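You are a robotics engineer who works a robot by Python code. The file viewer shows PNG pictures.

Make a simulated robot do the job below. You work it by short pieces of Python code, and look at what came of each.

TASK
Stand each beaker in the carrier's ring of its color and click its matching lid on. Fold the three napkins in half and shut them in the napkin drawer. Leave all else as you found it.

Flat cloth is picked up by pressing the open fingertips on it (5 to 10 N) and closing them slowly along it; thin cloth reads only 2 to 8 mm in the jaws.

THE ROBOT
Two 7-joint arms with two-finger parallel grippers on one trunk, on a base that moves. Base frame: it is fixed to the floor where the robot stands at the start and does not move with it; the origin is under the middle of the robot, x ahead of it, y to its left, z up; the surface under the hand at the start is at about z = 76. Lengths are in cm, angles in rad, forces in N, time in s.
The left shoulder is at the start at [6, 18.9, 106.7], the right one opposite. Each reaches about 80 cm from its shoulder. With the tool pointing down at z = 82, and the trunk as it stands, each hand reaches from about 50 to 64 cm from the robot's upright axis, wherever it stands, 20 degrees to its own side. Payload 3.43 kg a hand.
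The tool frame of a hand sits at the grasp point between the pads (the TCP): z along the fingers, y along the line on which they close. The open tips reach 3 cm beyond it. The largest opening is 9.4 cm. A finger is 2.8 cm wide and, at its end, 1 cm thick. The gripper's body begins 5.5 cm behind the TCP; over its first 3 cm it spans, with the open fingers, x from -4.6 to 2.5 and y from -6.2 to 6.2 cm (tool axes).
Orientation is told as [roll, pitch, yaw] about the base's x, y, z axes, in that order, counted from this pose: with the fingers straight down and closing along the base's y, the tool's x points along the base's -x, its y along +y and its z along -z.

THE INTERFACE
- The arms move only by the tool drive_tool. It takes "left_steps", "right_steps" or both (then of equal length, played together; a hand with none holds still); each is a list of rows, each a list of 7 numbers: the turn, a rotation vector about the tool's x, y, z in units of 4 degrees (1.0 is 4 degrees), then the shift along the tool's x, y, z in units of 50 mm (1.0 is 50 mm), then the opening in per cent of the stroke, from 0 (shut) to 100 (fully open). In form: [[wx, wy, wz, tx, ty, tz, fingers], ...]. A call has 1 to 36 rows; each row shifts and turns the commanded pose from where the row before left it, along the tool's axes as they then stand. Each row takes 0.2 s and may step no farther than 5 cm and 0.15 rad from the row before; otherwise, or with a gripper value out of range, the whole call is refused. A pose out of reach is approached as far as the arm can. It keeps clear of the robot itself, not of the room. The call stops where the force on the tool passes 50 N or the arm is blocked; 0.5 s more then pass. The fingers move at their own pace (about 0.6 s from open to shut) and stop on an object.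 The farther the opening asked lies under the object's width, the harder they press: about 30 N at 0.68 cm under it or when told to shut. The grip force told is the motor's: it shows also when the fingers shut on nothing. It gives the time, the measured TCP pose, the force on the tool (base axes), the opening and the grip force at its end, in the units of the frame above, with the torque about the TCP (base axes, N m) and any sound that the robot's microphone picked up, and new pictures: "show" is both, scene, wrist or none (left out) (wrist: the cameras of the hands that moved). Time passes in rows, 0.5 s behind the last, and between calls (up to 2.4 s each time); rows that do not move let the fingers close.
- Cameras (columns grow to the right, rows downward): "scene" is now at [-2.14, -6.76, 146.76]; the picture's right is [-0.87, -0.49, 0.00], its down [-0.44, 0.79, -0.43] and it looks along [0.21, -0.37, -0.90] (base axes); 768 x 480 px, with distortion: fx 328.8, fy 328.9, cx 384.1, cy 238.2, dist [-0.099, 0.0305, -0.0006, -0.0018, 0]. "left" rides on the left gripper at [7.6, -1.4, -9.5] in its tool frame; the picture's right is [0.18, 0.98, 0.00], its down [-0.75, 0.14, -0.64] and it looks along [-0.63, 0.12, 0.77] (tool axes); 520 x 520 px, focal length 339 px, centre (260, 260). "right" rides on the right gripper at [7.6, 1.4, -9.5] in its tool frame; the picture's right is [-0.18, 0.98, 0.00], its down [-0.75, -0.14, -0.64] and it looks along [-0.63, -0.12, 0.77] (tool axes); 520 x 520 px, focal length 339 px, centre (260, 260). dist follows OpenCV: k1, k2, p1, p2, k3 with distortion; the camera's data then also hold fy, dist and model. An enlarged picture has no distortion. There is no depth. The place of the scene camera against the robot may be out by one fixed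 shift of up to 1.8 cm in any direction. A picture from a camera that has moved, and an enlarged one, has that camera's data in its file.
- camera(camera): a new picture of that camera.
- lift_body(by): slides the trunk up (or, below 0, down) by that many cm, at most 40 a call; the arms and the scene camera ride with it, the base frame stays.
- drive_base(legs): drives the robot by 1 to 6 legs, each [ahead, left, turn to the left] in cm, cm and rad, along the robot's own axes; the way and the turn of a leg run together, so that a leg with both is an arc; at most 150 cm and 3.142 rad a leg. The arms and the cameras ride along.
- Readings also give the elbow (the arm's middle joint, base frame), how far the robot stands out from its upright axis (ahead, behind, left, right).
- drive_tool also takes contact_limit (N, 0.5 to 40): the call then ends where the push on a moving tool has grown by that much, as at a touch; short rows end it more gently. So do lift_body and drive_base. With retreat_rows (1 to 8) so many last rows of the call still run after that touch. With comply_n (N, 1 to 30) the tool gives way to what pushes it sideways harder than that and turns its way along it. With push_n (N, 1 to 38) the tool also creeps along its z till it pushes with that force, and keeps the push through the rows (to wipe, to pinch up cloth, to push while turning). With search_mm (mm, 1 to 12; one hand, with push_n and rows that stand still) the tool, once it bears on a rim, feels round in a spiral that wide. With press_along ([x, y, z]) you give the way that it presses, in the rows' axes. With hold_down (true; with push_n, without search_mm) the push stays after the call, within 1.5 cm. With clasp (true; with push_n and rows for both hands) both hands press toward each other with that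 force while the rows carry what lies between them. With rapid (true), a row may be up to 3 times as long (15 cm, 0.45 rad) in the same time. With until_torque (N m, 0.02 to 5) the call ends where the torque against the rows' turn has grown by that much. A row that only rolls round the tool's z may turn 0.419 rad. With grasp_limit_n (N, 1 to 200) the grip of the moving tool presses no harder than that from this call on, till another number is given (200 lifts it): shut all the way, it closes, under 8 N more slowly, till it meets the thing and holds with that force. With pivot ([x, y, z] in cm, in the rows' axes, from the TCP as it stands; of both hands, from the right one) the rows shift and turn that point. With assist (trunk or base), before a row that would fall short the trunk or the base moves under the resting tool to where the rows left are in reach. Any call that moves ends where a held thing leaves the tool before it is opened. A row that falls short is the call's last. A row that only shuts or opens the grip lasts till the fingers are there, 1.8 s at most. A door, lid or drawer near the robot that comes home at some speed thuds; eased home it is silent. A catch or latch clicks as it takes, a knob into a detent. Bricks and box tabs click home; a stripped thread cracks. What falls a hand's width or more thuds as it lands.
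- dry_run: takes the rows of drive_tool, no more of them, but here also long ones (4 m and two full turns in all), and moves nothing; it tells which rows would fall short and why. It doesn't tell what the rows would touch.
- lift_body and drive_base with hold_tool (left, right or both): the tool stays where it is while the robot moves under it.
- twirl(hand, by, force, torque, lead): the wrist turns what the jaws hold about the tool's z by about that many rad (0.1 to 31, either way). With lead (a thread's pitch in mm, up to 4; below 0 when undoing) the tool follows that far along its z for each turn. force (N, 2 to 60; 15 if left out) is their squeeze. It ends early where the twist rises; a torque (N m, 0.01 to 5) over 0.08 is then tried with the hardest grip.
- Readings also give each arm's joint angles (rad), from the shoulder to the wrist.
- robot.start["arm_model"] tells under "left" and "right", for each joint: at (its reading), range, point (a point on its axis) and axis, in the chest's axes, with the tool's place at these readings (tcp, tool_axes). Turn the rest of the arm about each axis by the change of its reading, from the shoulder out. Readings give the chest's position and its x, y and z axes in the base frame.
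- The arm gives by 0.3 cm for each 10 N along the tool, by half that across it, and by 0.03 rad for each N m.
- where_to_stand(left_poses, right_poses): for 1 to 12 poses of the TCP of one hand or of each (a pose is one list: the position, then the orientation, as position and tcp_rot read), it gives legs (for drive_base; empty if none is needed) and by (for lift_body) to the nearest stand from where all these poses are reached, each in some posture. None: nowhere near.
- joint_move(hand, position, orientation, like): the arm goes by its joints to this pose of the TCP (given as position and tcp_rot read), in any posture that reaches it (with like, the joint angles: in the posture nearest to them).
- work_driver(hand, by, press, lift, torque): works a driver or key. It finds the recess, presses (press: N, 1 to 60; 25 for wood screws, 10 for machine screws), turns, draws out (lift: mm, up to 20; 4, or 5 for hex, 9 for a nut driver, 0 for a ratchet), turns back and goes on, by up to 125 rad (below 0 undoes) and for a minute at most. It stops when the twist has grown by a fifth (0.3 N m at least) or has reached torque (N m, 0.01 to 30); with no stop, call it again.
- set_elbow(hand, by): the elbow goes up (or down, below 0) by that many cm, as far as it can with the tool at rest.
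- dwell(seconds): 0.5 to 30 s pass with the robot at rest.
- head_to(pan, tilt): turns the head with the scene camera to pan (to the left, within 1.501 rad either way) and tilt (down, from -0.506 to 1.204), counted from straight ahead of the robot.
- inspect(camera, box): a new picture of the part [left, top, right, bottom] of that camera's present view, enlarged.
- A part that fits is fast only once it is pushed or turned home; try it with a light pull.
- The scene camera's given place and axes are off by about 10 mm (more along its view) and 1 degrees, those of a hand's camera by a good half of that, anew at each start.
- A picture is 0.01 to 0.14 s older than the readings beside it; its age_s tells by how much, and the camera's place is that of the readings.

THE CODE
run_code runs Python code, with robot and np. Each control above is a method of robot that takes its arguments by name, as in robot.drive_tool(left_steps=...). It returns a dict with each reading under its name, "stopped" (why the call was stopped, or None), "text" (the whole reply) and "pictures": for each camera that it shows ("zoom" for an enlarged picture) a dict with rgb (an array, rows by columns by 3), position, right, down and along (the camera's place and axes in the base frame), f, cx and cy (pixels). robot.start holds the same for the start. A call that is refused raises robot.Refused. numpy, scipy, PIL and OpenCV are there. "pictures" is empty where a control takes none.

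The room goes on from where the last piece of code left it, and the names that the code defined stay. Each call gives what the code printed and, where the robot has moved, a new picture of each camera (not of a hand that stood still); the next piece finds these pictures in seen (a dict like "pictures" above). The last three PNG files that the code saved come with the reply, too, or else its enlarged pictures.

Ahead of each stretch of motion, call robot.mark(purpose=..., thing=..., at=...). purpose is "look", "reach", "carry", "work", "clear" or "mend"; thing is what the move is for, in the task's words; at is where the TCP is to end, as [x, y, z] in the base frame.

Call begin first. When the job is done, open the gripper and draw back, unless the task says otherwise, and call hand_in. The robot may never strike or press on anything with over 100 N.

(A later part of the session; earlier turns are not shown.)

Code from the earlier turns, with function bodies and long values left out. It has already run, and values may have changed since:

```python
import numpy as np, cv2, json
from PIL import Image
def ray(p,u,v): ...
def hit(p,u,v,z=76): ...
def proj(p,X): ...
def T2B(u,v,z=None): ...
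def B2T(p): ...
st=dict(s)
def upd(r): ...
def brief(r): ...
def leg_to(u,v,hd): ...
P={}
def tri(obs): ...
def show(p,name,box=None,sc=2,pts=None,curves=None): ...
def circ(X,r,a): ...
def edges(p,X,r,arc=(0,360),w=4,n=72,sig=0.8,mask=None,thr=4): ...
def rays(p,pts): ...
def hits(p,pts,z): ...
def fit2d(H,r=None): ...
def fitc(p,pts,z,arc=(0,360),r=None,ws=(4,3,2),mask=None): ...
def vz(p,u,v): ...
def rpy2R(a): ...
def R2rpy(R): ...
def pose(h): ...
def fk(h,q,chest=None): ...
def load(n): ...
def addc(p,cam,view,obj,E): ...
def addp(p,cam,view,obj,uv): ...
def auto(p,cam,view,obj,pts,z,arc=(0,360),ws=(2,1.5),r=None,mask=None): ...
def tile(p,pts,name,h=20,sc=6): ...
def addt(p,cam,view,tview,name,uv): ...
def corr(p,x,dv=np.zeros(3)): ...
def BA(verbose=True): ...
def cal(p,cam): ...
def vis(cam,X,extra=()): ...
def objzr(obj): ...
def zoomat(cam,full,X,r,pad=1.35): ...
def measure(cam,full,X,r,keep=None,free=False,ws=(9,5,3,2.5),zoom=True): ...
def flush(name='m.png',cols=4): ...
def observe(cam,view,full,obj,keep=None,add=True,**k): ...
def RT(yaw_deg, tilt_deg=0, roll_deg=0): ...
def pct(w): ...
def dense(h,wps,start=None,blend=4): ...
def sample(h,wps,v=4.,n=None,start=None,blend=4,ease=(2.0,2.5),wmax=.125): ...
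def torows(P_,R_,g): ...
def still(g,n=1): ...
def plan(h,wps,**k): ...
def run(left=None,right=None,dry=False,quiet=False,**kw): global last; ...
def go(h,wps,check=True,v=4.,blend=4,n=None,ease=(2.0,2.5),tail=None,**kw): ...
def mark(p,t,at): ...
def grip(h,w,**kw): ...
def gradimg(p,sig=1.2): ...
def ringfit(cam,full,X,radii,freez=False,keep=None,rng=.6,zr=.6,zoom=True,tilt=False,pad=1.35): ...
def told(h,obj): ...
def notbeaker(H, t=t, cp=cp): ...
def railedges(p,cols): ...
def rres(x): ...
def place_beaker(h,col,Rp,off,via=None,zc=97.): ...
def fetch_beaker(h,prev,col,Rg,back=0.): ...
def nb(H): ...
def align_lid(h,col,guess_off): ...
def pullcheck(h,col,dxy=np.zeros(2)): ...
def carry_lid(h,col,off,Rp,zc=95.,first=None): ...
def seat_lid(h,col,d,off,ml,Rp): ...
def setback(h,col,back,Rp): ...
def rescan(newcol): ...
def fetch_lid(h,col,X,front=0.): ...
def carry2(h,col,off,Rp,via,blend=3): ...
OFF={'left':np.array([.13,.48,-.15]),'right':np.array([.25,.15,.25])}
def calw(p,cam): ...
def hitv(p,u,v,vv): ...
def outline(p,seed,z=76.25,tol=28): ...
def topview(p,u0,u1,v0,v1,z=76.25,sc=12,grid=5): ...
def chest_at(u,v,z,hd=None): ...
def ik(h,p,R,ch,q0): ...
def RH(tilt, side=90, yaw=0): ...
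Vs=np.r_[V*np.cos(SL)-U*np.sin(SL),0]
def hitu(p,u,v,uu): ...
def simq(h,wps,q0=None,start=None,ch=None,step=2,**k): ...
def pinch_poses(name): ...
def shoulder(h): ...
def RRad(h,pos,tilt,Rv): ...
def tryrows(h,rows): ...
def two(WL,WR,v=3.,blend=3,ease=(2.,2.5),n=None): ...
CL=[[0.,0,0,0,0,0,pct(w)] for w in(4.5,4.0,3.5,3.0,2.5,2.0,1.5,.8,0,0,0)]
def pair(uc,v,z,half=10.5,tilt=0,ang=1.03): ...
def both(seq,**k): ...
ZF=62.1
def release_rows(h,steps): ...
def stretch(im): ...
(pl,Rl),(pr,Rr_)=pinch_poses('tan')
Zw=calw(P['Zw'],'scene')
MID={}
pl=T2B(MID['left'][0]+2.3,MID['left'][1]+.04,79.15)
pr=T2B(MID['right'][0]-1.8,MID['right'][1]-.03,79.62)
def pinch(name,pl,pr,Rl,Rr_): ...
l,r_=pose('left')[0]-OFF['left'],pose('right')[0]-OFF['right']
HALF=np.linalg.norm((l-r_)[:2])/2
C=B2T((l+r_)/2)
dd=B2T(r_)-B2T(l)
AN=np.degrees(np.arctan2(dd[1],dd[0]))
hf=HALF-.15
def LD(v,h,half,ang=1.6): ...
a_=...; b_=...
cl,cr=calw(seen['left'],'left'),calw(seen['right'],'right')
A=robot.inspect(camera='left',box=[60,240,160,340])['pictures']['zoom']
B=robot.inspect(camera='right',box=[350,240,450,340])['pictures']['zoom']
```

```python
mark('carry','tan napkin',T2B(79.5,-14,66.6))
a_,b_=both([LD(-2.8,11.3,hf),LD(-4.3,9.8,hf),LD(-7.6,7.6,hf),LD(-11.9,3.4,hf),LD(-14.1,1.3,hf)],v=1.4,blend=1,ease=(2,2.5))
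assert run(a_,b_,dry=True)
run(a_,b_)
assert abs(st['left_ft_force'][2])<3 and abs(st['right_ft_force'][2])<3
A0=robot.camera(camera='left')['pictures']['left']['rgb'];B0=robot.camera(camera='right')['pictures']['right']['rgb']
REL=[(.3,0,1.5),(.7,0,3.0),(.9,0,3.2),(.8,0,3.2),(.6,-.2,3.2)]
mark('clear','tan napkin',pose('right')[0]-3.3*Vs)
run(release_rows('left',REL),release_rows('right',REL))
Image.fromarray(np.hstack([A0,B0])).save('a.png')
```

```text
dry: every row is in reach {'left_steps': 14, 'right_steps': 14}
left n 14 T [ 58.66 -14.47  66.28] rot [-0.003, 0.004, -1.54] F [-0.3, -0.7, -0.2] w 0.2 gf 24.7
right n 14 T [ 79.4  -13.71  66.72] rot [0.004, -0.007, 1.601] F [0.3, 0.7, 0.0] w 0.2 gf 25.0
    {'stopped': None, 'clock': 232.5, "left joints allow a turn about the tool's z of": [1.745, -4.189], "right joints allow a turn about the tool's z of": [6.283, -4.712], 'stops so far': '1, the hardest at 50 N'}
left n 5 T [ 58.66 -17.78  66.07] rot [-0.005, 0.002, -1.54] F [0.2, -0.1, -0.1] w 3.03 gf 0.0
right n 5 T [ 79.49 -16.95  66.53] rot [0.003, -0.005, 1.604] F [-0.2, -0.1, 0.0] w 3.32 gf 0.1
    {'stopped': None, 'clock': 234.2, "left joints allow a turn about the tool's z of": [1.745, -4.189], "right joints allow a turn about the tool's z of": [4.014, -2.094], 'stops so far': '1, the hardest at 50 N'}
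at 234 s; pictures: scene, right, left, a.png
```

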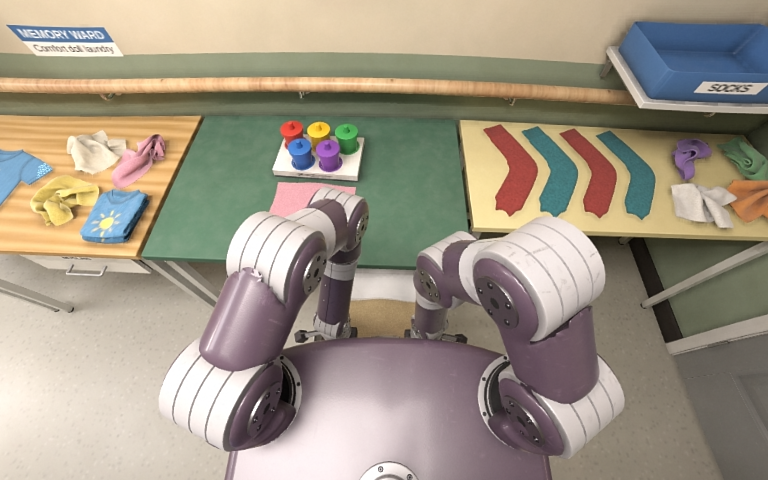

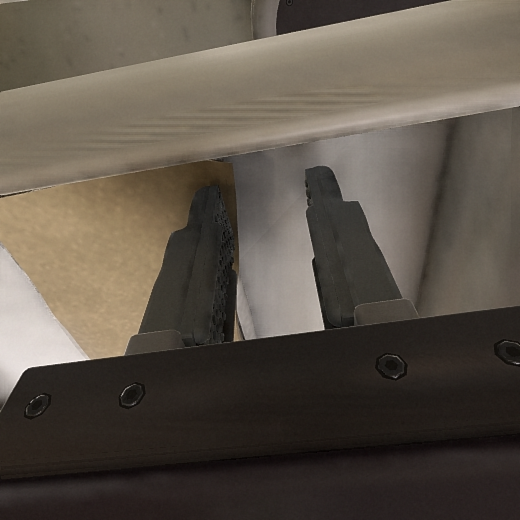

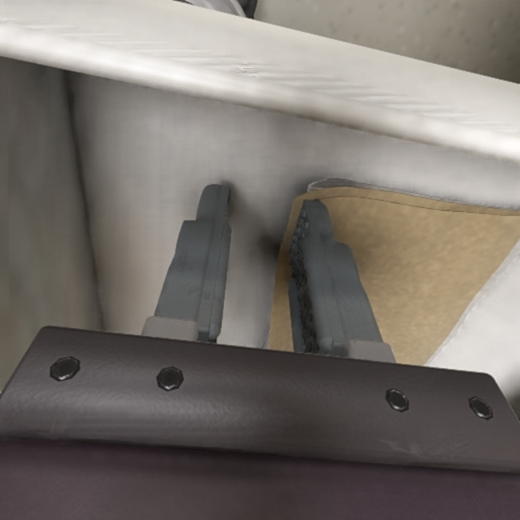

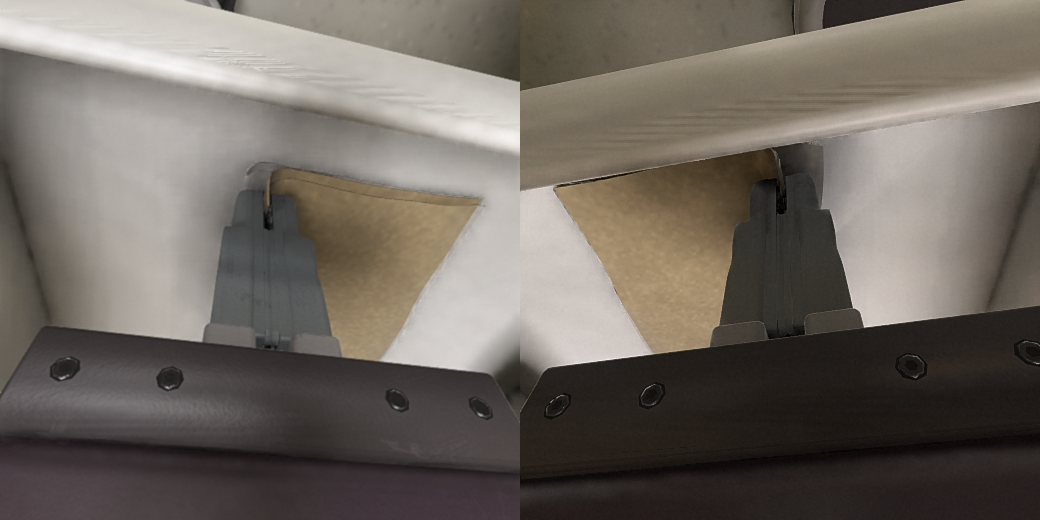

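```python
mark('work','tan napkin',pose('right')[0]-[0,0,.9])
run(still(pct(3.2),4),still(pct(3.2),4),push_n=3)
(pl,Rl),(pr,Rr_)=pinch_poses('pink')
x,y,hd=st['robot x, y, heading'];LEFT=np.array([-np.sin(hd),np.cos(hd),0]);SH=18.
l,r_=pose('left')[0],pose('right')[0]
ql,qr=pl-SH*LEFT,pr-SH*LEFT
WL=[(l+[0,0,5],),(l+5*Vs+[0,0,17],None,pct(5)),(ql-10*Vs+[0,0,5.5],Rl),(ql+[0,0,4],)]
WR=[(r_+[0,0,5],),(r_+5*Vs+[0,0,17],None,pct(5)),(qr-10*Vs+[0,0,5.5],Rr_),(qr+[0,0,4],)]
a_,b_=two(WL,WR,v=3.6,blend=[2,5,4]);assert run(a_,b_,dry=True)
mark('reach','pink napkin',pr)
run(a_,b_)
P['Zt']=robot.inspect(camera='scene',box=[300,255,460,355])['pictures']['zoom']
r=brief(robot.drive_base(legs=[[0,SH/1.035,0]]));print(B2T(r['robot x, y, heading'][:2]),r['robot x, y, heading'],B2T(pl),B2T(pr))
Image.fromarray(P['Zt']['rgb']).save('a.png')
```

```text
left n 4 T [ 58.62 -17.79  65.74] rot [-0.005, 0.002, -1.54] F [0.2, 0.0, 0.0] w 3.03 gf 0.1
right n 4 T [ 79.46 -16.96  66.22] rot [0.003, -0.005, 1.604] F [-0.1, 0.0, 0.3] w 3.32 gf 0.1
    {'stopped': None, 'clock': 235.5, "left joints allow a turn about the tool's z of": [1.745, -4.189], "right joints allow a turn about the tool's z of": [4.014, -2.094], 'stops so far': '1, the hardest at 50 N'}
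dry: every row is in reach {'left_steps': 15, 'right_steps': 15}
left n 15 T [53.66 16.2  83.43] rot [0.003, -0.002, -1.609] F [-0.2, 0.0, -0.1] w 5.02 gf 0.0
right n 15 T [75.   15.65 83.68] rot [0.0, 0.0, 1.53] F [-0.5, 0.2, 0.1] w 5.0 gf 0.1
    {'stopped': None, 'clock': 240.4, "left joints allow a turn about the tool's z of": [1.396, -4.538], "right joints allow a turn about the tool's z of": [4.189, -1.745], 'stops so far': '1, the hardest at 50 N'}
stopped: None | t 242.3
left T [36.45 15.58 83.38] rot [0.003, -0.003, -2.058] F [0.4, 0.3, 0.1] w 5.02 gf 0.1
right T [57.75 15.07 83.65] rot [0.0, 0.002, 1.084] F [-0.5, -0.1, -0.2] w 5.0 gf 0.0
[ 54.97 -41.1 ] [-34.27, -15.02, -0.415] [35.51 15.63 79.26] [56.76 15.11 79.66]
at 242 s; pictures: scene, right, left, a.png
```

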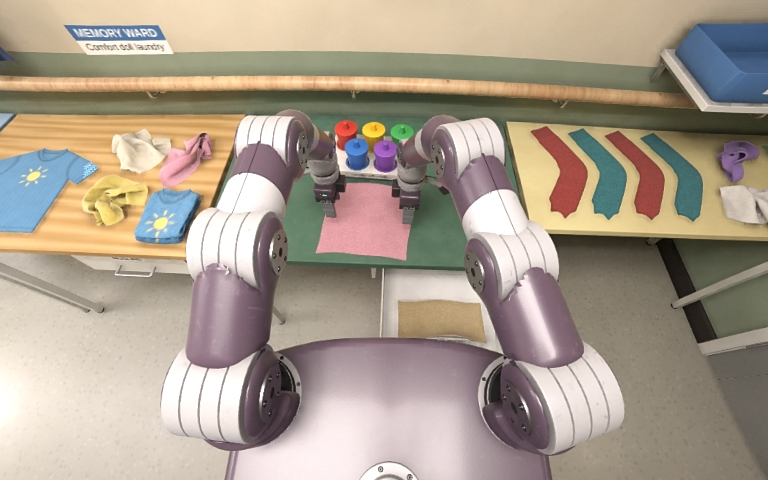

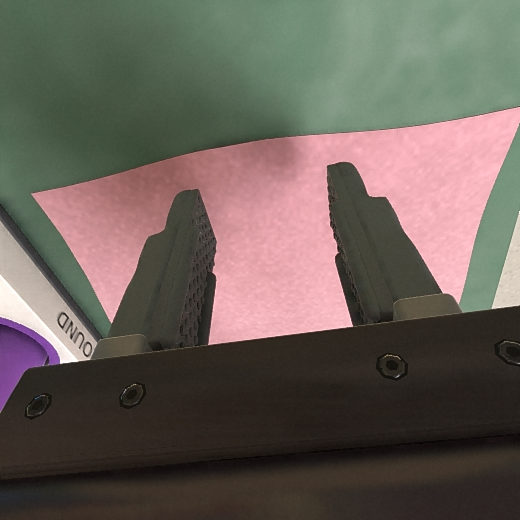

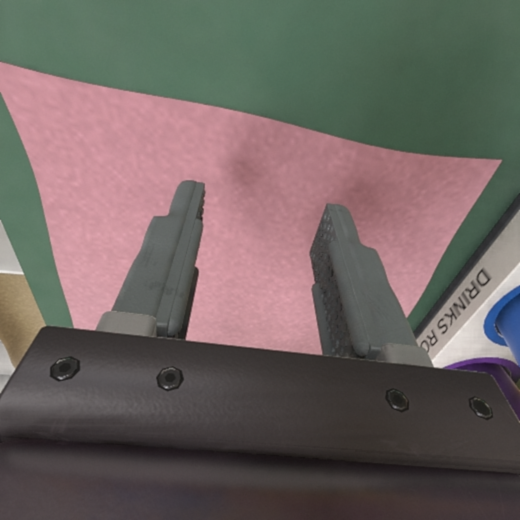

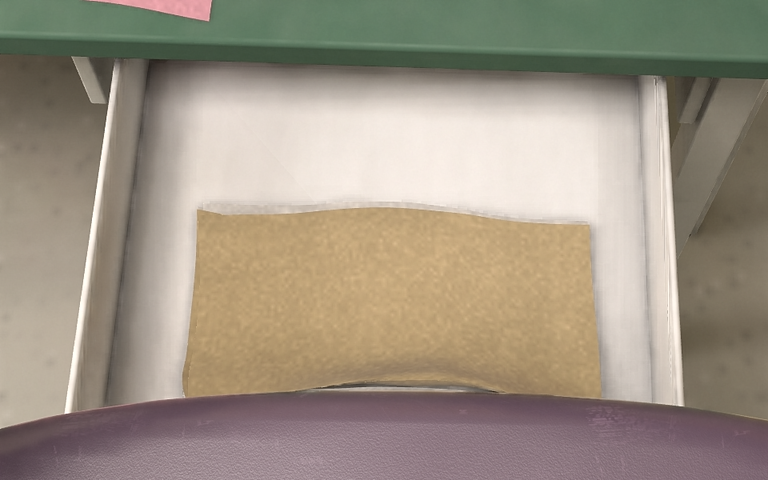

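```python
P['Zt2']=robot.inspect(camera='scene',box=[385,280,505,355])['pictures']['zoom']
cl,cr=cal(seen['left'],'left'),cal(seen['right'],'right');MID={}
for nm,c,z,pts_ in(('left',cl,76.15,[(502,160),(-7,61),(250,115)]),('right',cr,76.55,[(31,193),(523,106),(250,142)])):
    X=[B2T(hit(c,*q,z))[:2] for q in pts_];MID[nm]=(X[0]+X[1])/2;print(nm,X,'mid',MID[nm],'len',np.linalg.norm(X[0]-X[1]),'tcp',B2T(pose(nm)[0]))
Zt=calw(P['Zt'],'scene')
for zz in(62.5,63.5,64.5,65):print(zz,B2T(hit(Zt,400,379,zz)),B2T(hit(Zt,400,386,zz)))
```

```text
left [array([33.76, 27.95]), array([32.84,  3.25]), array([33.44, 14.61])] mid [33.3 15.6] len 24.717022030400372 tcp [36.45 15.58 83.38]
right [array([59.05, 27.62]), array([57.93,  2.64]), array([59.11, 15.42])] mid [58.49 15.13] len 25.004389789128318 tcp [57.75 15.07 83.65]
62.5 [ 70.05 -14.18  62.5 ] [ 70.07 -14.59  62.5 ]
63.5 [ 70.06 -14.42  63.5 ] [ 70.08 -14.83  63.5 ]
64.5 [ 70.07 -14.67  64.5 ] [ 70.09 -15.07  64.5 ]
65 [ 70.08 -14.79  65.  ] [ 70.1  -15.19  65.  ]
at 242 s; pictures: 405_zoom.png
```

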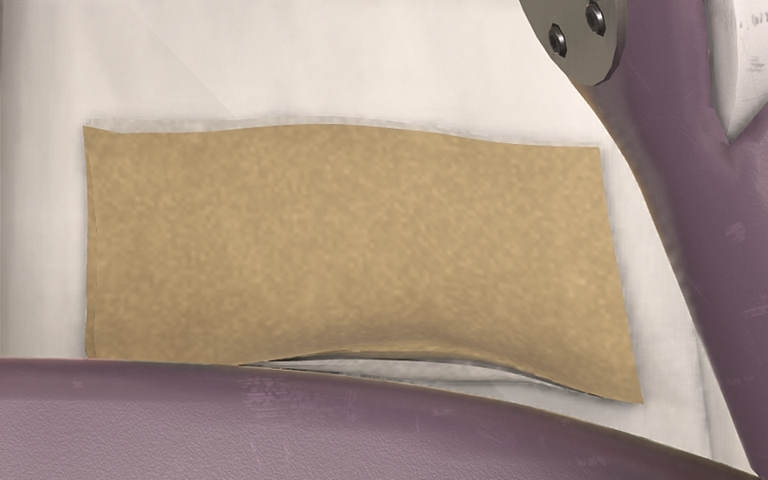

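```python
pl=T2B(MID['left'][0]+2.35,MID['left'][1]-.06,79.15);pr=T2B(MID['right'][0]-1.8,MID['right'][1]+.03,79.62);print(B2T(pl),B2T(pr))
pinch('pink',pl,pr,Rl,Rr_)
z=robot.inspect(camera='scene',box=[300,165,440,275])
```

```text
[35.65 15.54 79.15] [56.69 15.16 79.62]
left n 4 T [35.63 15.42 79.08] rot [0.002, -0.002, -1.608] F [0.3, -0.4, 5.7] w 5.02 gf 0.1
right n 4 T [56.68 15.2  79.57] rot [-0.003, 0.001, 1.532] F [-2.3, -0.4, 9.1] w 5.0 gf 0.0
    {'stopped': None, 'clock': 245.3, "left joints allow a turn about the tool's z of": [1.396, -4.538], "right joints allow a turn about the tool's z of": [4.189, -1.745], 'stops so far': '1, the hardest at 50 N'}
left n 11 T [35.63 15.46 79.06] rot [-0.002, 0.005, -1.613] F [-0.6, 0.5, 5.7] w 0.0 gf 16.9
right n 11 T [56.67 15.25 79.55] rot [0.0, 0.0, 1.535] F [-0.7, -1.8, 9.3] w 0.2 gf 25.3
    {'stopped': None, 'clock': 249.5, "left joints allow a turn about the tool's z of": [1.396, -4.538], "right joints allow a turn about the tool's z of": [4.189, -1.745], 'stops so far': '1, the hardest at 50 N'}
at 250 s; pictures: scene, right, left, 409_zoom.png
```

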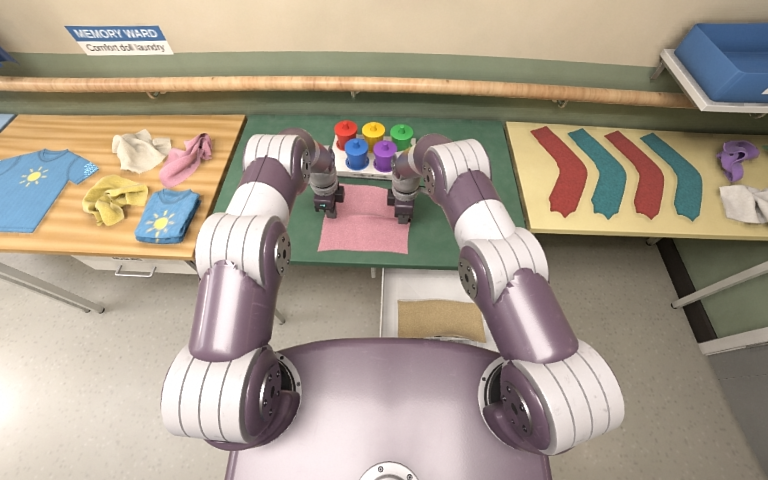

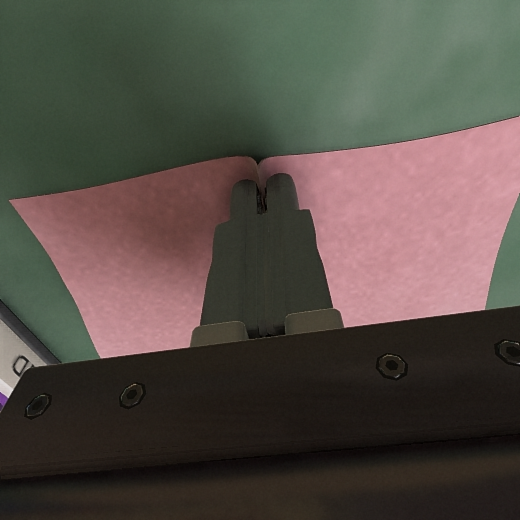

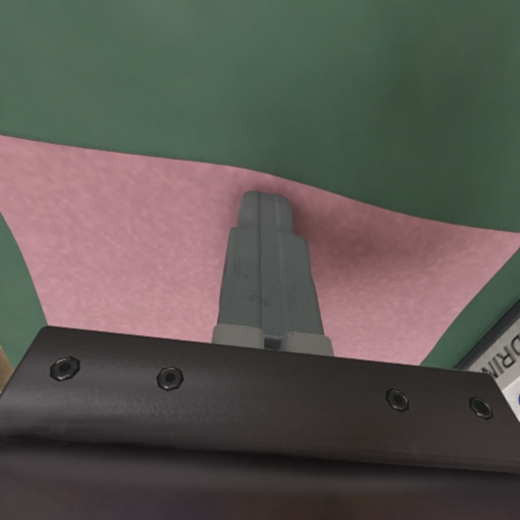

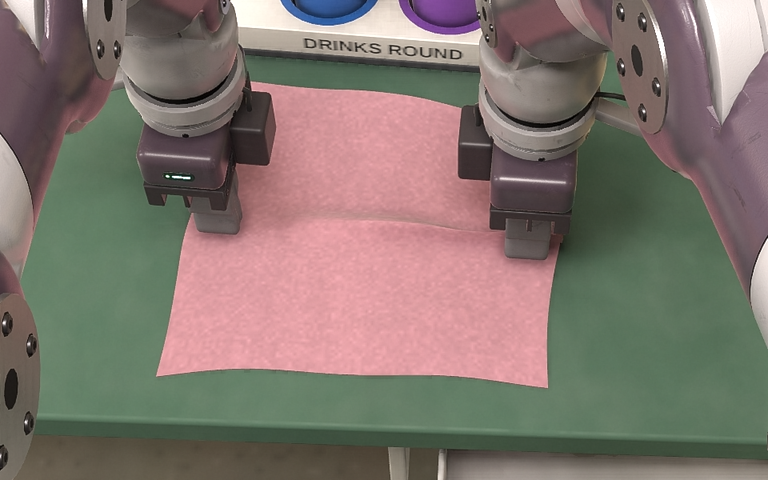

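```python
Zp=calw(z['pictures']['zoom'],'scene');cl=cal(seen['left'],'left')
near=B2T(hit(Zp,157,376,76.25)+OFF['left']);far=B2T(hit(cl,522,233,76.15));print(near,far,np.linalg.norm((near-far)[:2]),(near+far)/2)
print('edge',[B2T(hit(cl,*q,76.15))[:2] for q in[(0,134),(120,153),(240,168),(300,181),(400,213)]],B2T(pose('left')[0]),st['left_wrist_torque'])
A=robot.inspect(camera='left',box=[400,170,520,290])['pictures']['zoom']
Image.fromarray(np.hstack([cv2.resize(topview(Zp,28,64,-2,32,sc=16),(551,520)),A['rgb']])).save('a.png')
```

```text
[33.22  3.58 76.1 ] [34.64 27.35 76.15] 23.80502023860389 [33.93 15.46 76.12]
edge [array([33.28,  5.34]), array([33.39,  9.67]), array([33.34, 14.3 ]), array([33.55, 16.78]), array([34.42, 21.42])] [35.63 15.46 79.06] [-0.02, 0.0, 0.02]
at 250 s; pictures: a.png
```

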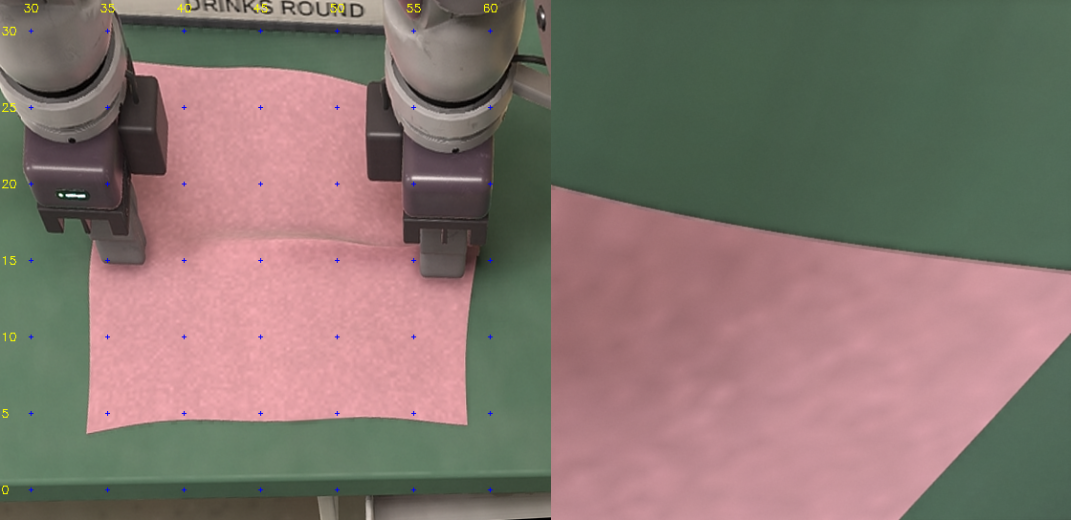

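```python
p,R=pose('left');tgt=T2B(35.8,15.72,79.06)
mark('mend','pink napkin',tgt)
Ps=np.array([p,p+[0,0,.9],tgt+[0,0,1.0],tgt+[0,0,.9],tgt+[0,0,.35]])
run(left=torows(Ps,[R,Rl,Rl,Rl,Rl],[0,0,pct(5),pct(5),pct(5)]))
run(left=still(pct(5),4),push_n=9);print(st['left_wrist_torque'])
run(left=CL,push_n=9,grasp_limit_n=30)
print(st['right_grip_width'],st['right_ft_force'])
z=robot.inspect(camera='scene',box=[300,165,440,275])
```

```text
left n 4 T [35.8  15.7  79.15] rot [0.004, -0.004, -1.604] F [0.0, 0.2, 0.0] w 4.96 gf 0.1
    {'stopped': None, 'clock': 250.7, "left joints allow a turn about the tool's z of": [1.396, -4.538], 'stops so far': '1, the hardest at 50 N'}
left n 4 T [35.83 15.69 79.07] rot [-0.002, 0.0, -1.603] F [-1.2, 0.0, 9.6] w 5.0 gf 0.1
    {'stopped': None, 'clock': 251.6, "left joints allow a turn about the tool's z of": [1.396, -4.538], 'stops so far': '1, the hardest at 50 N'}
[0.19, 0.22, 0.04]
left n 11 T [35.82 15.84 79.06] rot [0.005, 0.002, -1.6] F [-0.5, 0.2, 9.7] w 0.2 gf 22.6
    {'stopped': None, 'clock': 256.2, "left joints allow a turn about the tool's z of": [1.396, -4.538], 'stops so far': '1, the hardest at 50 N'}
0.2 [0.2, -1.6, 8.3]
at 256 s; pictures: scene, left, 415_zoom.png
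```

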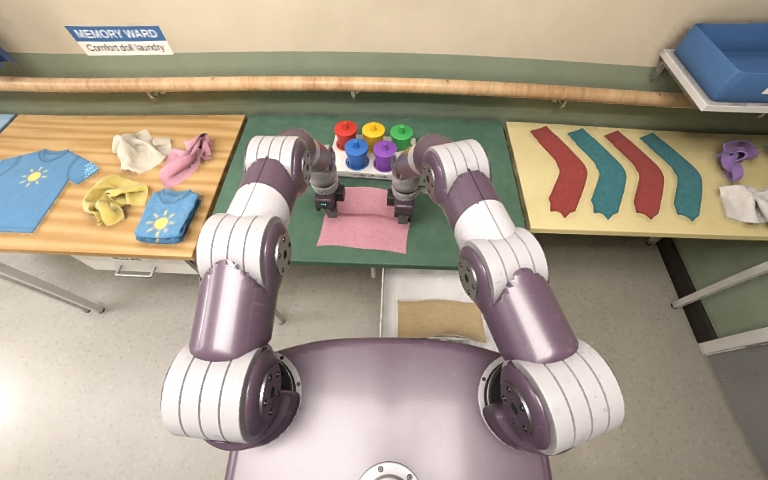

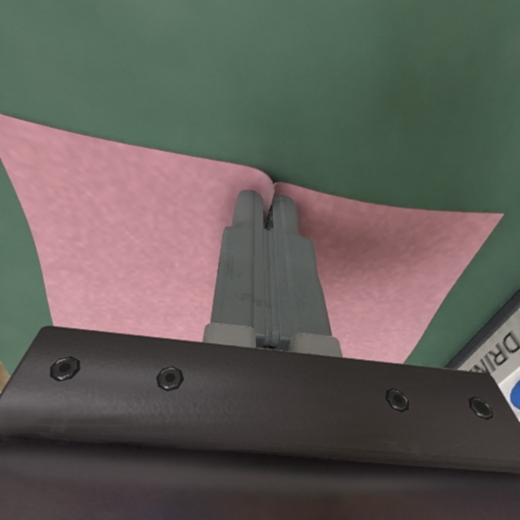

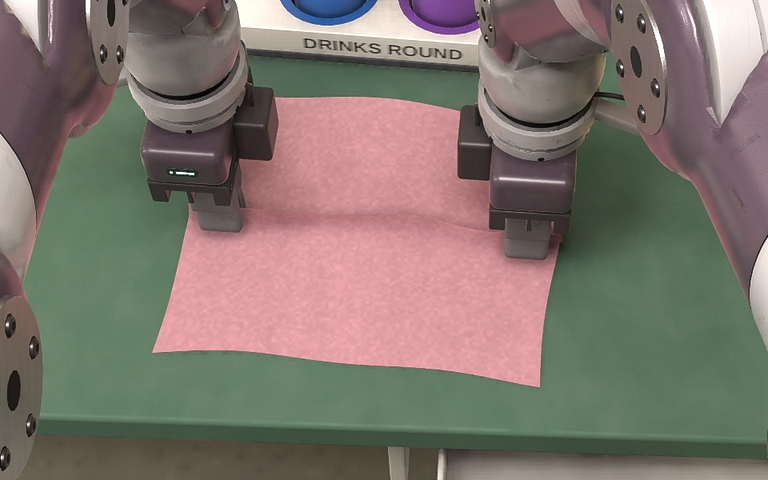

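```python
Zp=calw(z['pictures']['zoom'],'scene');cl=calw(seen['left'],'left');cr=calw(robot.camera(camera='right')['pictures']['right'],'right')
l,r_=pose('left')[0]-OFF['left'],pose('right')[0]-OFF['right']
print('left near/far',B2T(l)[1]-B2T(hit(Zp,152,352,76.25))[1],B2T(hit(cl,504,213,76.25))[1]-B2T(l)[1],'right near/far',B2T(r_)[1]-B2T(hit(Zp,540,386,76.25))[1],B2T(hit(cr,9,200,76.25))[1]-B2T(r_)[1])
HALF=np.linalg.norm((l-r_)[:2])/2;C=B2T((l+r_)/2);dd=B2T(r_)-B2T(l);AN=np.degrees(np.arctan2(dd[1],dd[0]));print(HALF,C,AN)
hf=HALF-.07
seq=[((C[0]+1,C[1]-1,87),dict(half=hf,ang=AN)),((C[0]+9,8,91.5),dict(half=hf,ang=0)),LD(-2.8,26,hf,1.2),LD(-2.8,13.5,hf,1.2)]
a_,b_=both(seq,v=3,blend=4);assert run(a_,b_,dry=True)
a2,b2=both(seq+[LD(-15.3,1.5,hf,1.2),LD(-18.6,.5,hf,1.2)],v=3,blend=2);assert run(a2,b2,dry=True)
mark('work','pink napkin',T2B(79.3,-2.6,78.7))
run(a_,b_)
A=robot.inspect(camera='left',box=[40,20,360,340])['pictures']['zoom'];B=robot.inspect(camera='right',box=[190,10,510,330])['pictures']['zoom']
Image.fromarray(cv2.resize(np.hstack([stretch(A['rgb']),stretch(B['rgb'])]),None,fx=1.5,fy=1.5,interpolation=cv2.INTER_CUBIC)).save('a.png')
print(st['left_joint angles'],st['right_joint angles'])
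```

```text
left near/far 10.557402261160789 10.501498071003118 right near/far 10.792739307644748 10.262455536278644
10.314419518324819 [46.61 15.51 79.25] -2.3361485521557195
dry: every row is in reach {'left_steps': 18, 'right_steps': 18}
dry: every row is in reach {'left_steps': 25, 'right_steps': 25}
left n 18 T [58.44 -3.21 78.24] rot [-0.002, -0.003, -1.555] F [-0.1, 0.1, 0.2] w 0.2 gf 22.6
right n 18 T [79.36 -2.58 78.44] rot [0.002, 0.0, 1.586] F [-0.2, 0.2, -0.2] w 0.2 gf 25.9
    {'stopped': None, 'clock': 261.2, "left joints allow a turn about the tool's z of": [1.92, -3.84], "right joints allow a turn about the tool's z of": [6.283, -4.014], 'stops so far': '1, the hardest at 50 N'}
[-0.646, 0.965, 0.469, 1.459, 0.017, 0.246, -0.962] [0.216, 0.881, 0.501, 1.759, -0.038, 0.0, -1.73]
at 261 s; pictures: scene, right, left, a.png
```

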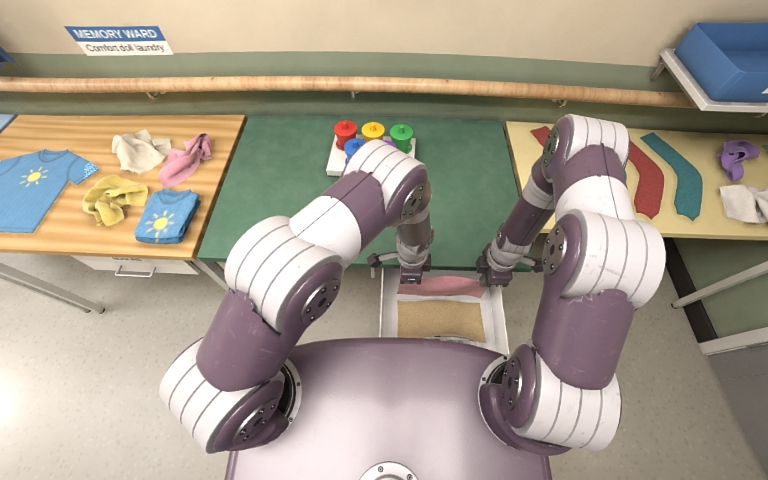

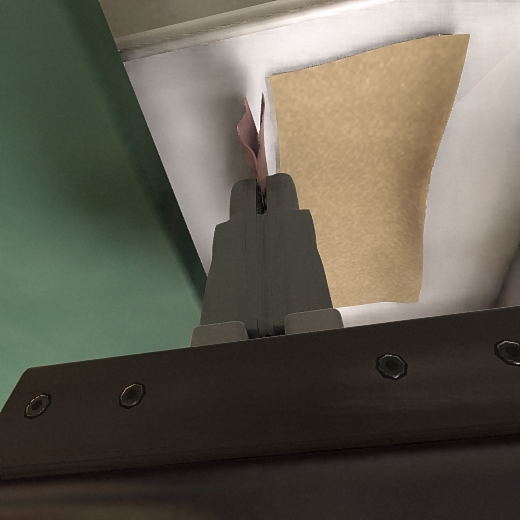

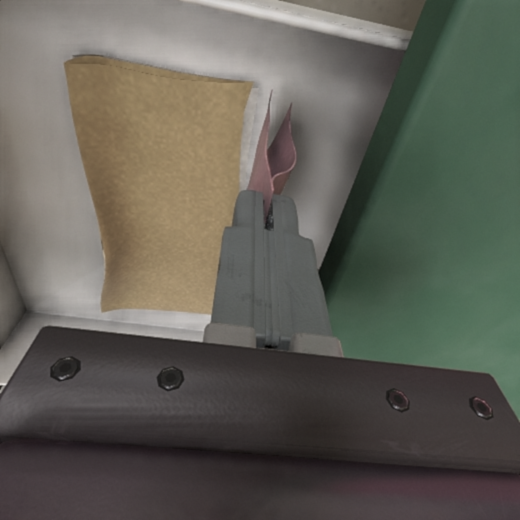

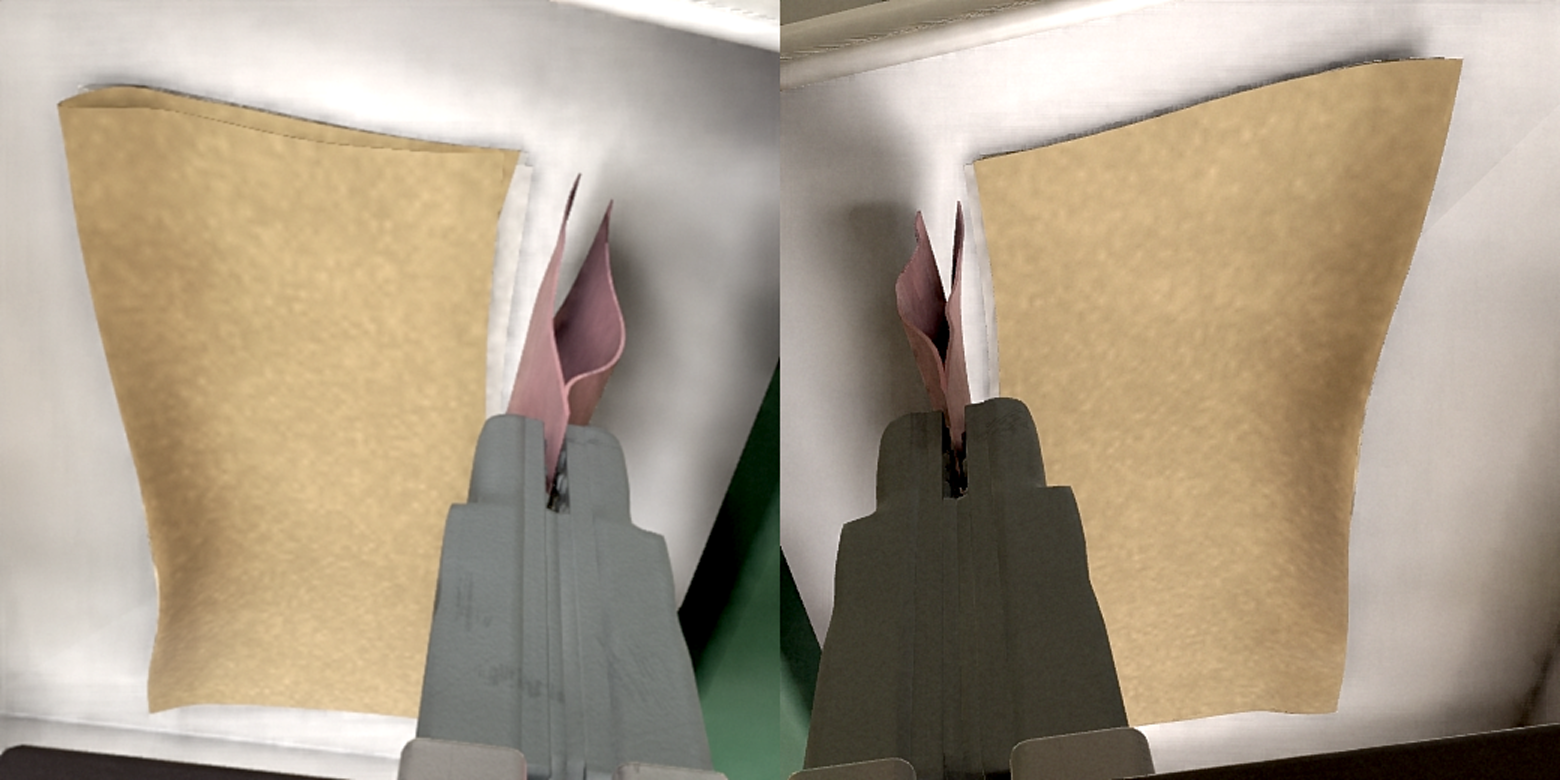

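```python
hf=HALF+.12
mark('carry','pink napkin',T2B(79.5,-15.3,66.8))
a_,b_=both([LD(-3.0,11.6,hf,1.2),LD(-4.7,10.0,hf,1.2),LD(-8.2,7.9,hf,1.2)],v=1.4,blend=1,ease=(2,2))
run(a_,b_)
z=robot.inspect(camera='scene',box=[365,255,525,355])
```

```text
left n 8 T [58.36 -8.57 72.92] rot [-0.005, -0.002, -1.546] F [-0.1, 0.2, 0.1] w 0.2 gf 23.2
right n 8 T [79.41 -7.77 73.26] rot [-0.005, -0.002, 1.595] F [-0.2, 0.0, 0.1] w 0.2 gf 25.9
    {'stopped': None, 'clock': 264.3, "left joints allow a turn about the tool's z of": [2.094, -6.283], "right joints allow a turn about the tool's z of": [4.712, -1.222], 'stops so far': '1, the hardest at 50 N'}
at 264 s; pictures: scene, right, left, 425_zoom.png
```

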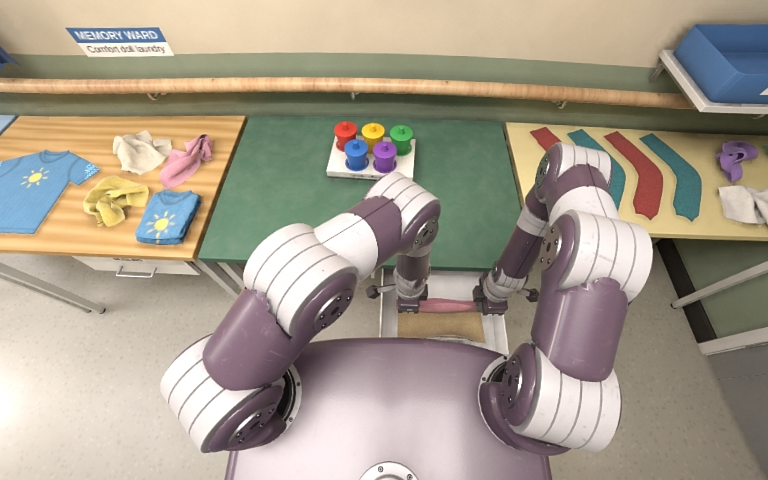

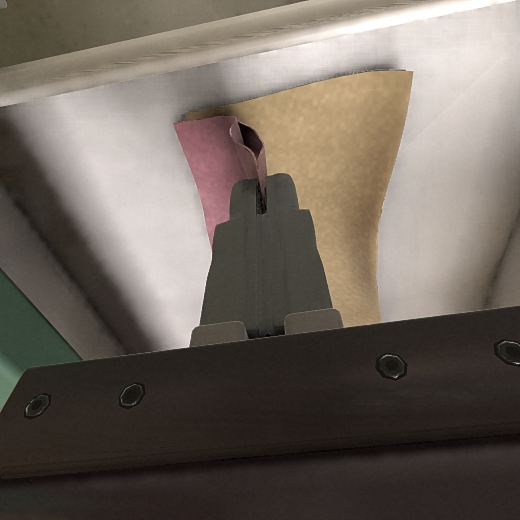

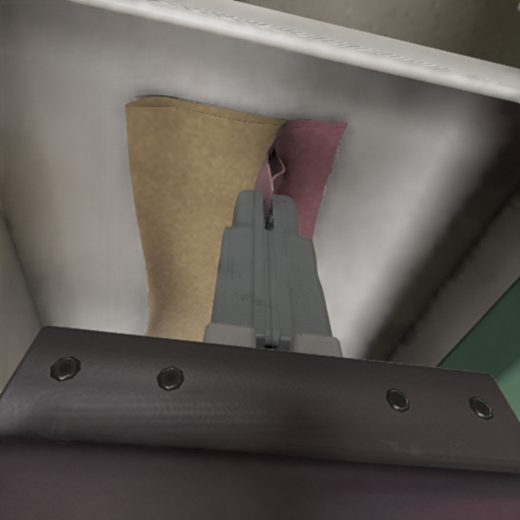

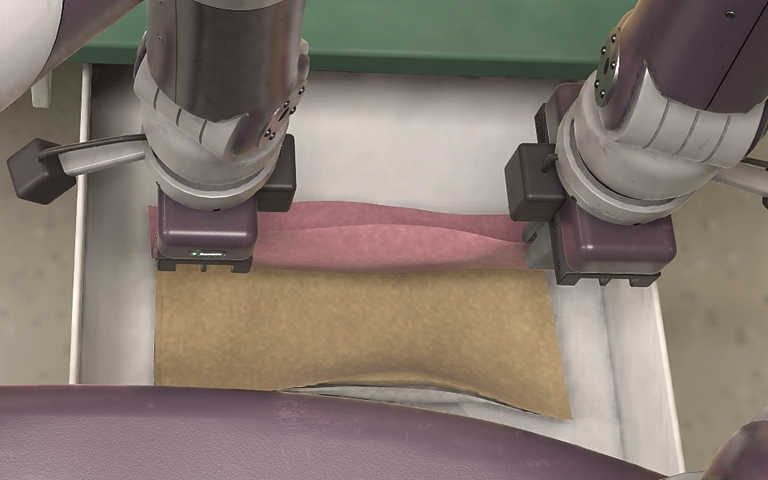

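```python
hf=HALF+.38
a_,b_=both([LD(-12.6,3.9,hf,1.2),LD(-15.4,1.7,hf,1.2)],v=1.4,blend=1,ease=(2,2.5))
run(a_,b_)
z=robot.inspect(camera='scene',box=[365,255,525,355])
```

```text
left n 9 T [ 58.36 -15.7   66.65] rot [0.005, -0.004, -1.547] F [-1.3, -2.5, 0.3] w 0.2 gf 22.9
right n 9 T [ 79.8  -15.06  67.16] rot [0.005, -0.002, 1.588] F [1.0, 2.7, -0.2] w 0.2 gf 26.4
    {'stopped': None, 'clock': 266.6, "left joints allow a turn about the tool's z of": [2.269, -6.283], "right joints allow a turn about the tool's z of": [4.887, -1.047], 'stops so far': '1, the hardest at 50 N'}
at 267 s; pictures: scene, right, left, 428_zoom.png
```

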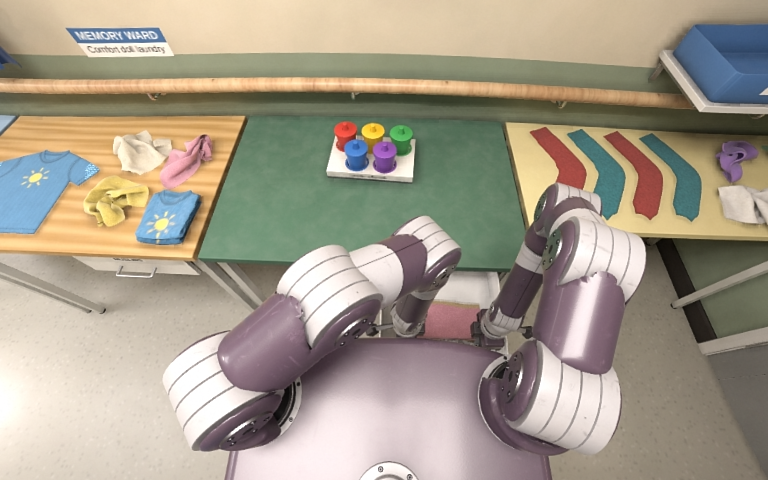

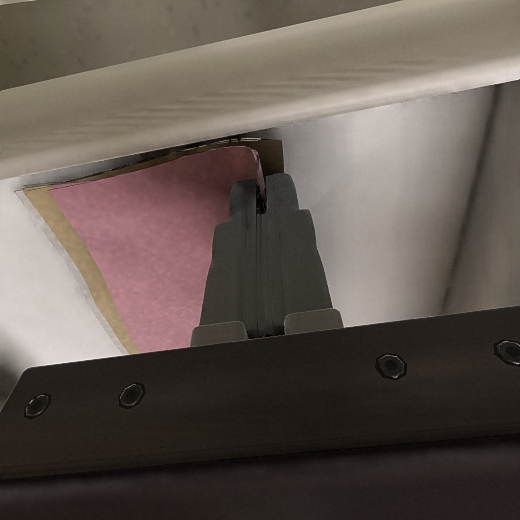

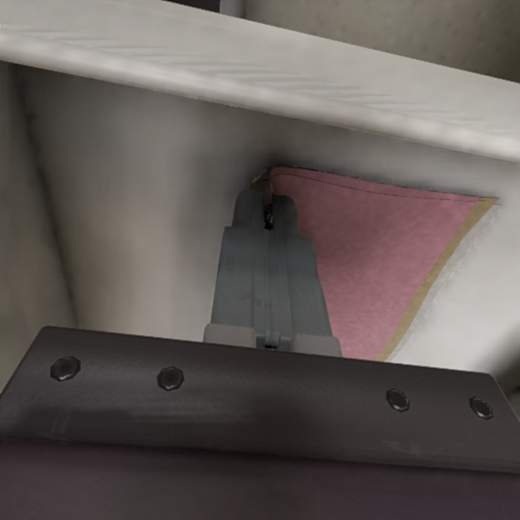

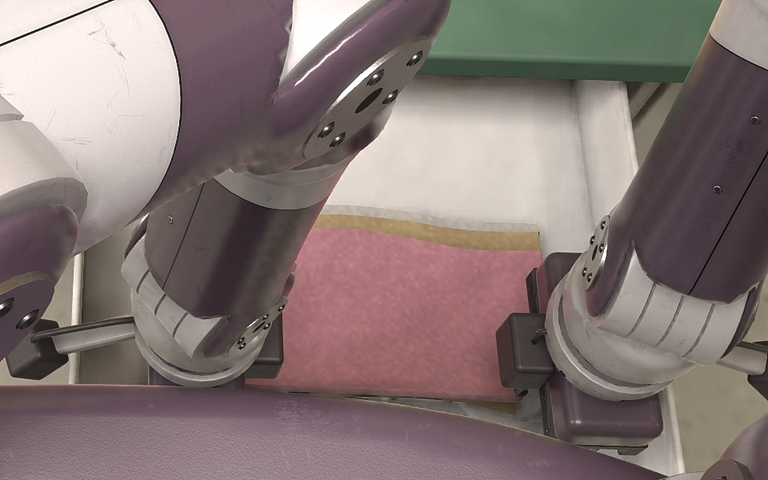

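```python
REL=[(.3,0,1.5),(.7,0,3.0),(.8,-.2,3.0),(.7,-.35,3.0),(.5,-.35,3.0)]
mark('clear','pink napkin',pose('right')[0]-3.0*Vs-[0,0,.9])
run(release_rows('left',REL),release_rows('right',REL))
mark('work','pink napkin',pose('right')[0]-[0,0,.4])
run(still(pct(3.0),5),still(pct(3.0),5),push_n=5)
A=robot.inspect(camera='left',box=[200,150,410,360])['pictures']['zoom'];B=robot.inspect(camera='right',box=[130,130,340,340])['pictures']['zoom']
Image.fromarray(cv2.resize(np.hstack([stretch(A['rgb']),stretch(B['rgb'])]),None,fx=1.3,fy=1.3,interpolation=cv2.INTER_CUBIC)).save('a.png')
```

```text
left n 5 T [ 58.37 -18.72  65.77] rot [0.004, -0.001, -1.552] F [0.2, 0.2, 0.0] w 3.01 gf 0.1
right n 5 T [ 79.99 -18.01  66.29] rot [0.007, -0.002, 1.588] F [-0.3, -0.3, -0.1] w 3.01 gf 0.2
    {'stopped': None, 'clock': 268.0, "left joints allow a turn about the tool's z of": [2.269, -3.665], "right joints allow a turn about the tool's z of": [4.887, -1.047], 'stops so far': '1, the hardest at 50 N'}
left n 5 T [ 58.27 -18.67  65.08] rot [0.002, -0.001, -1.552] F [0.0, 0.1, 0.1] w 3.01 gf 0.1
right n 5 T [ 79.92 -17.97  65.6 ] rot [0.007, -0.002, 1.588] F [-0.3, 0.1, 0.0] w 3.01 gf 0.0
    {'stopped': None, 'clock': 269.4, "left joints allow a turn about the tool's z of": [2.269, -3.665], "right joints allow a turn about the tool's z of": [4.887, -1.047], 'stops so far': '1, the hardest at 50 N'}
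at 269 s; pictures: scene, right, left, a.png
```

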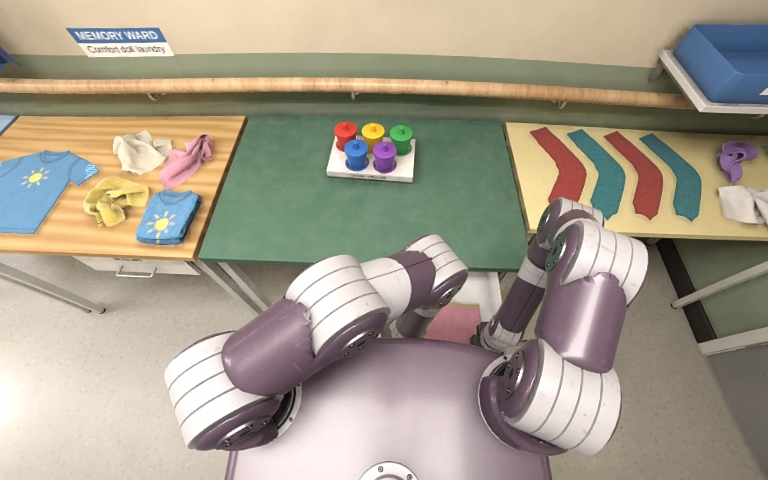

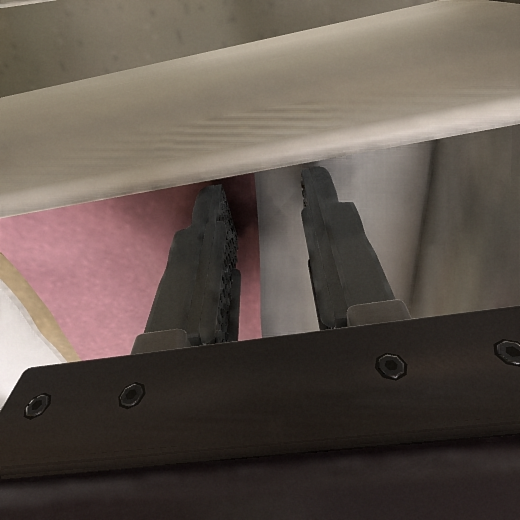

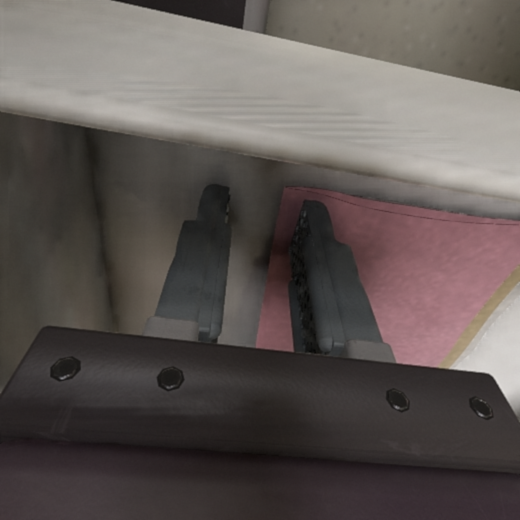

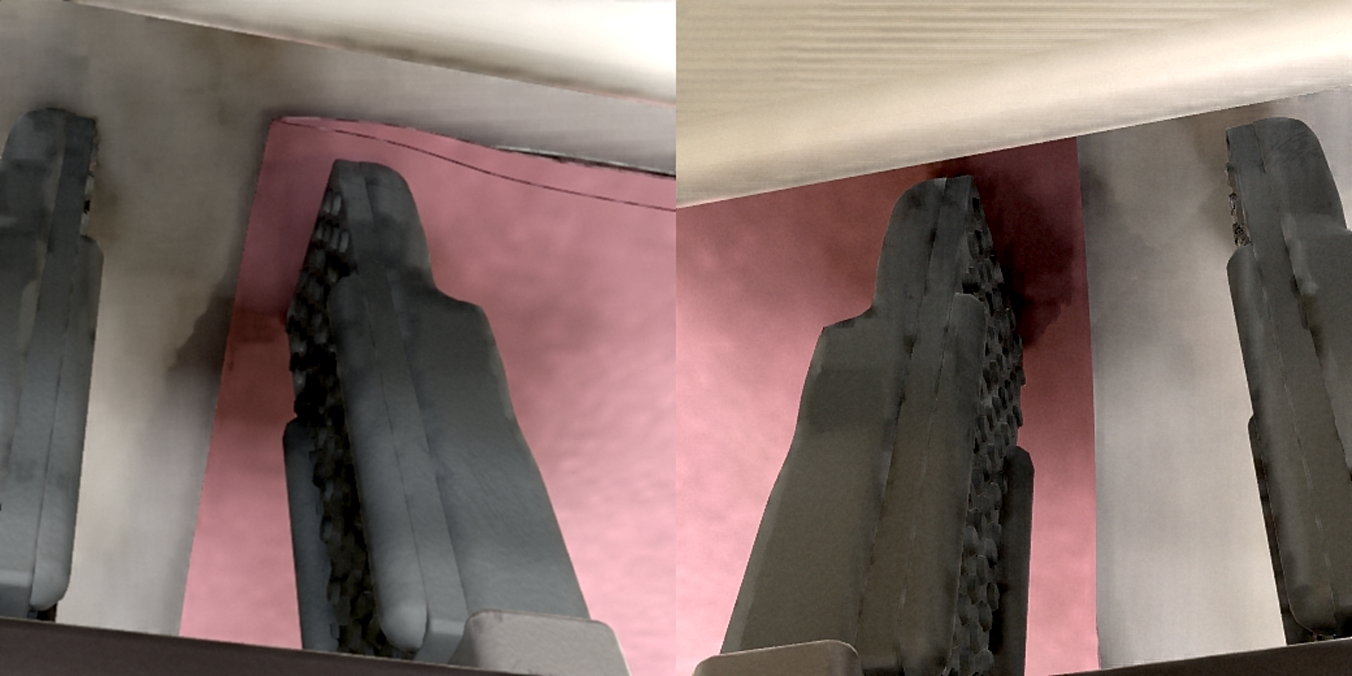

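```python
l,r_=pose('left')[0],pose('right')[0]
a_,b_=two([(l+[0,0,4],),(l+3*Vs+[0,0,15],)],[(r_+[0,0,4],),(r_+3*Vs+[0,0,15],)],v=3.2,blend=2);assert run(a_,b_,dry=True)
mark('clear','napkins',r_+3*Vs+[0,0,15])
run(a_,b_)
PL=robot.camera(camera='left')['pictures']['left'];PR=robot.camera(camera='right')['pictures']['right'];PS=robot.inspect(camera='scene',box=[385,280,505,355])['pictures']['zoom']
```

```text
dry: every row is in reach {'left_steps': 7, 'right_steps': 7}
left n 7 T [ 58.23 -15.7   80.08] rot [0.002, -0.001, -1.552] F [0.0, 0.6, 0.1] w 3.01 gf 0.0
right n 7 T [ 79.91 -15.07  80.59] rot [0.007, -0.004, 1.588] F [-0.4, 0.2, 0.2] w 3.01 gf 0.1
    {'stopped': None, 'clock': 271.4, "left joints allow a turn about the tool's z of": [5.061, -6.283], "right joints allow a turn about the tool's z of": [4.887, -1.047], 'stops so far': '1, the hardest at 50 N'}
at 271 s; pictures: scene, right, left, 439_zoom.png
```

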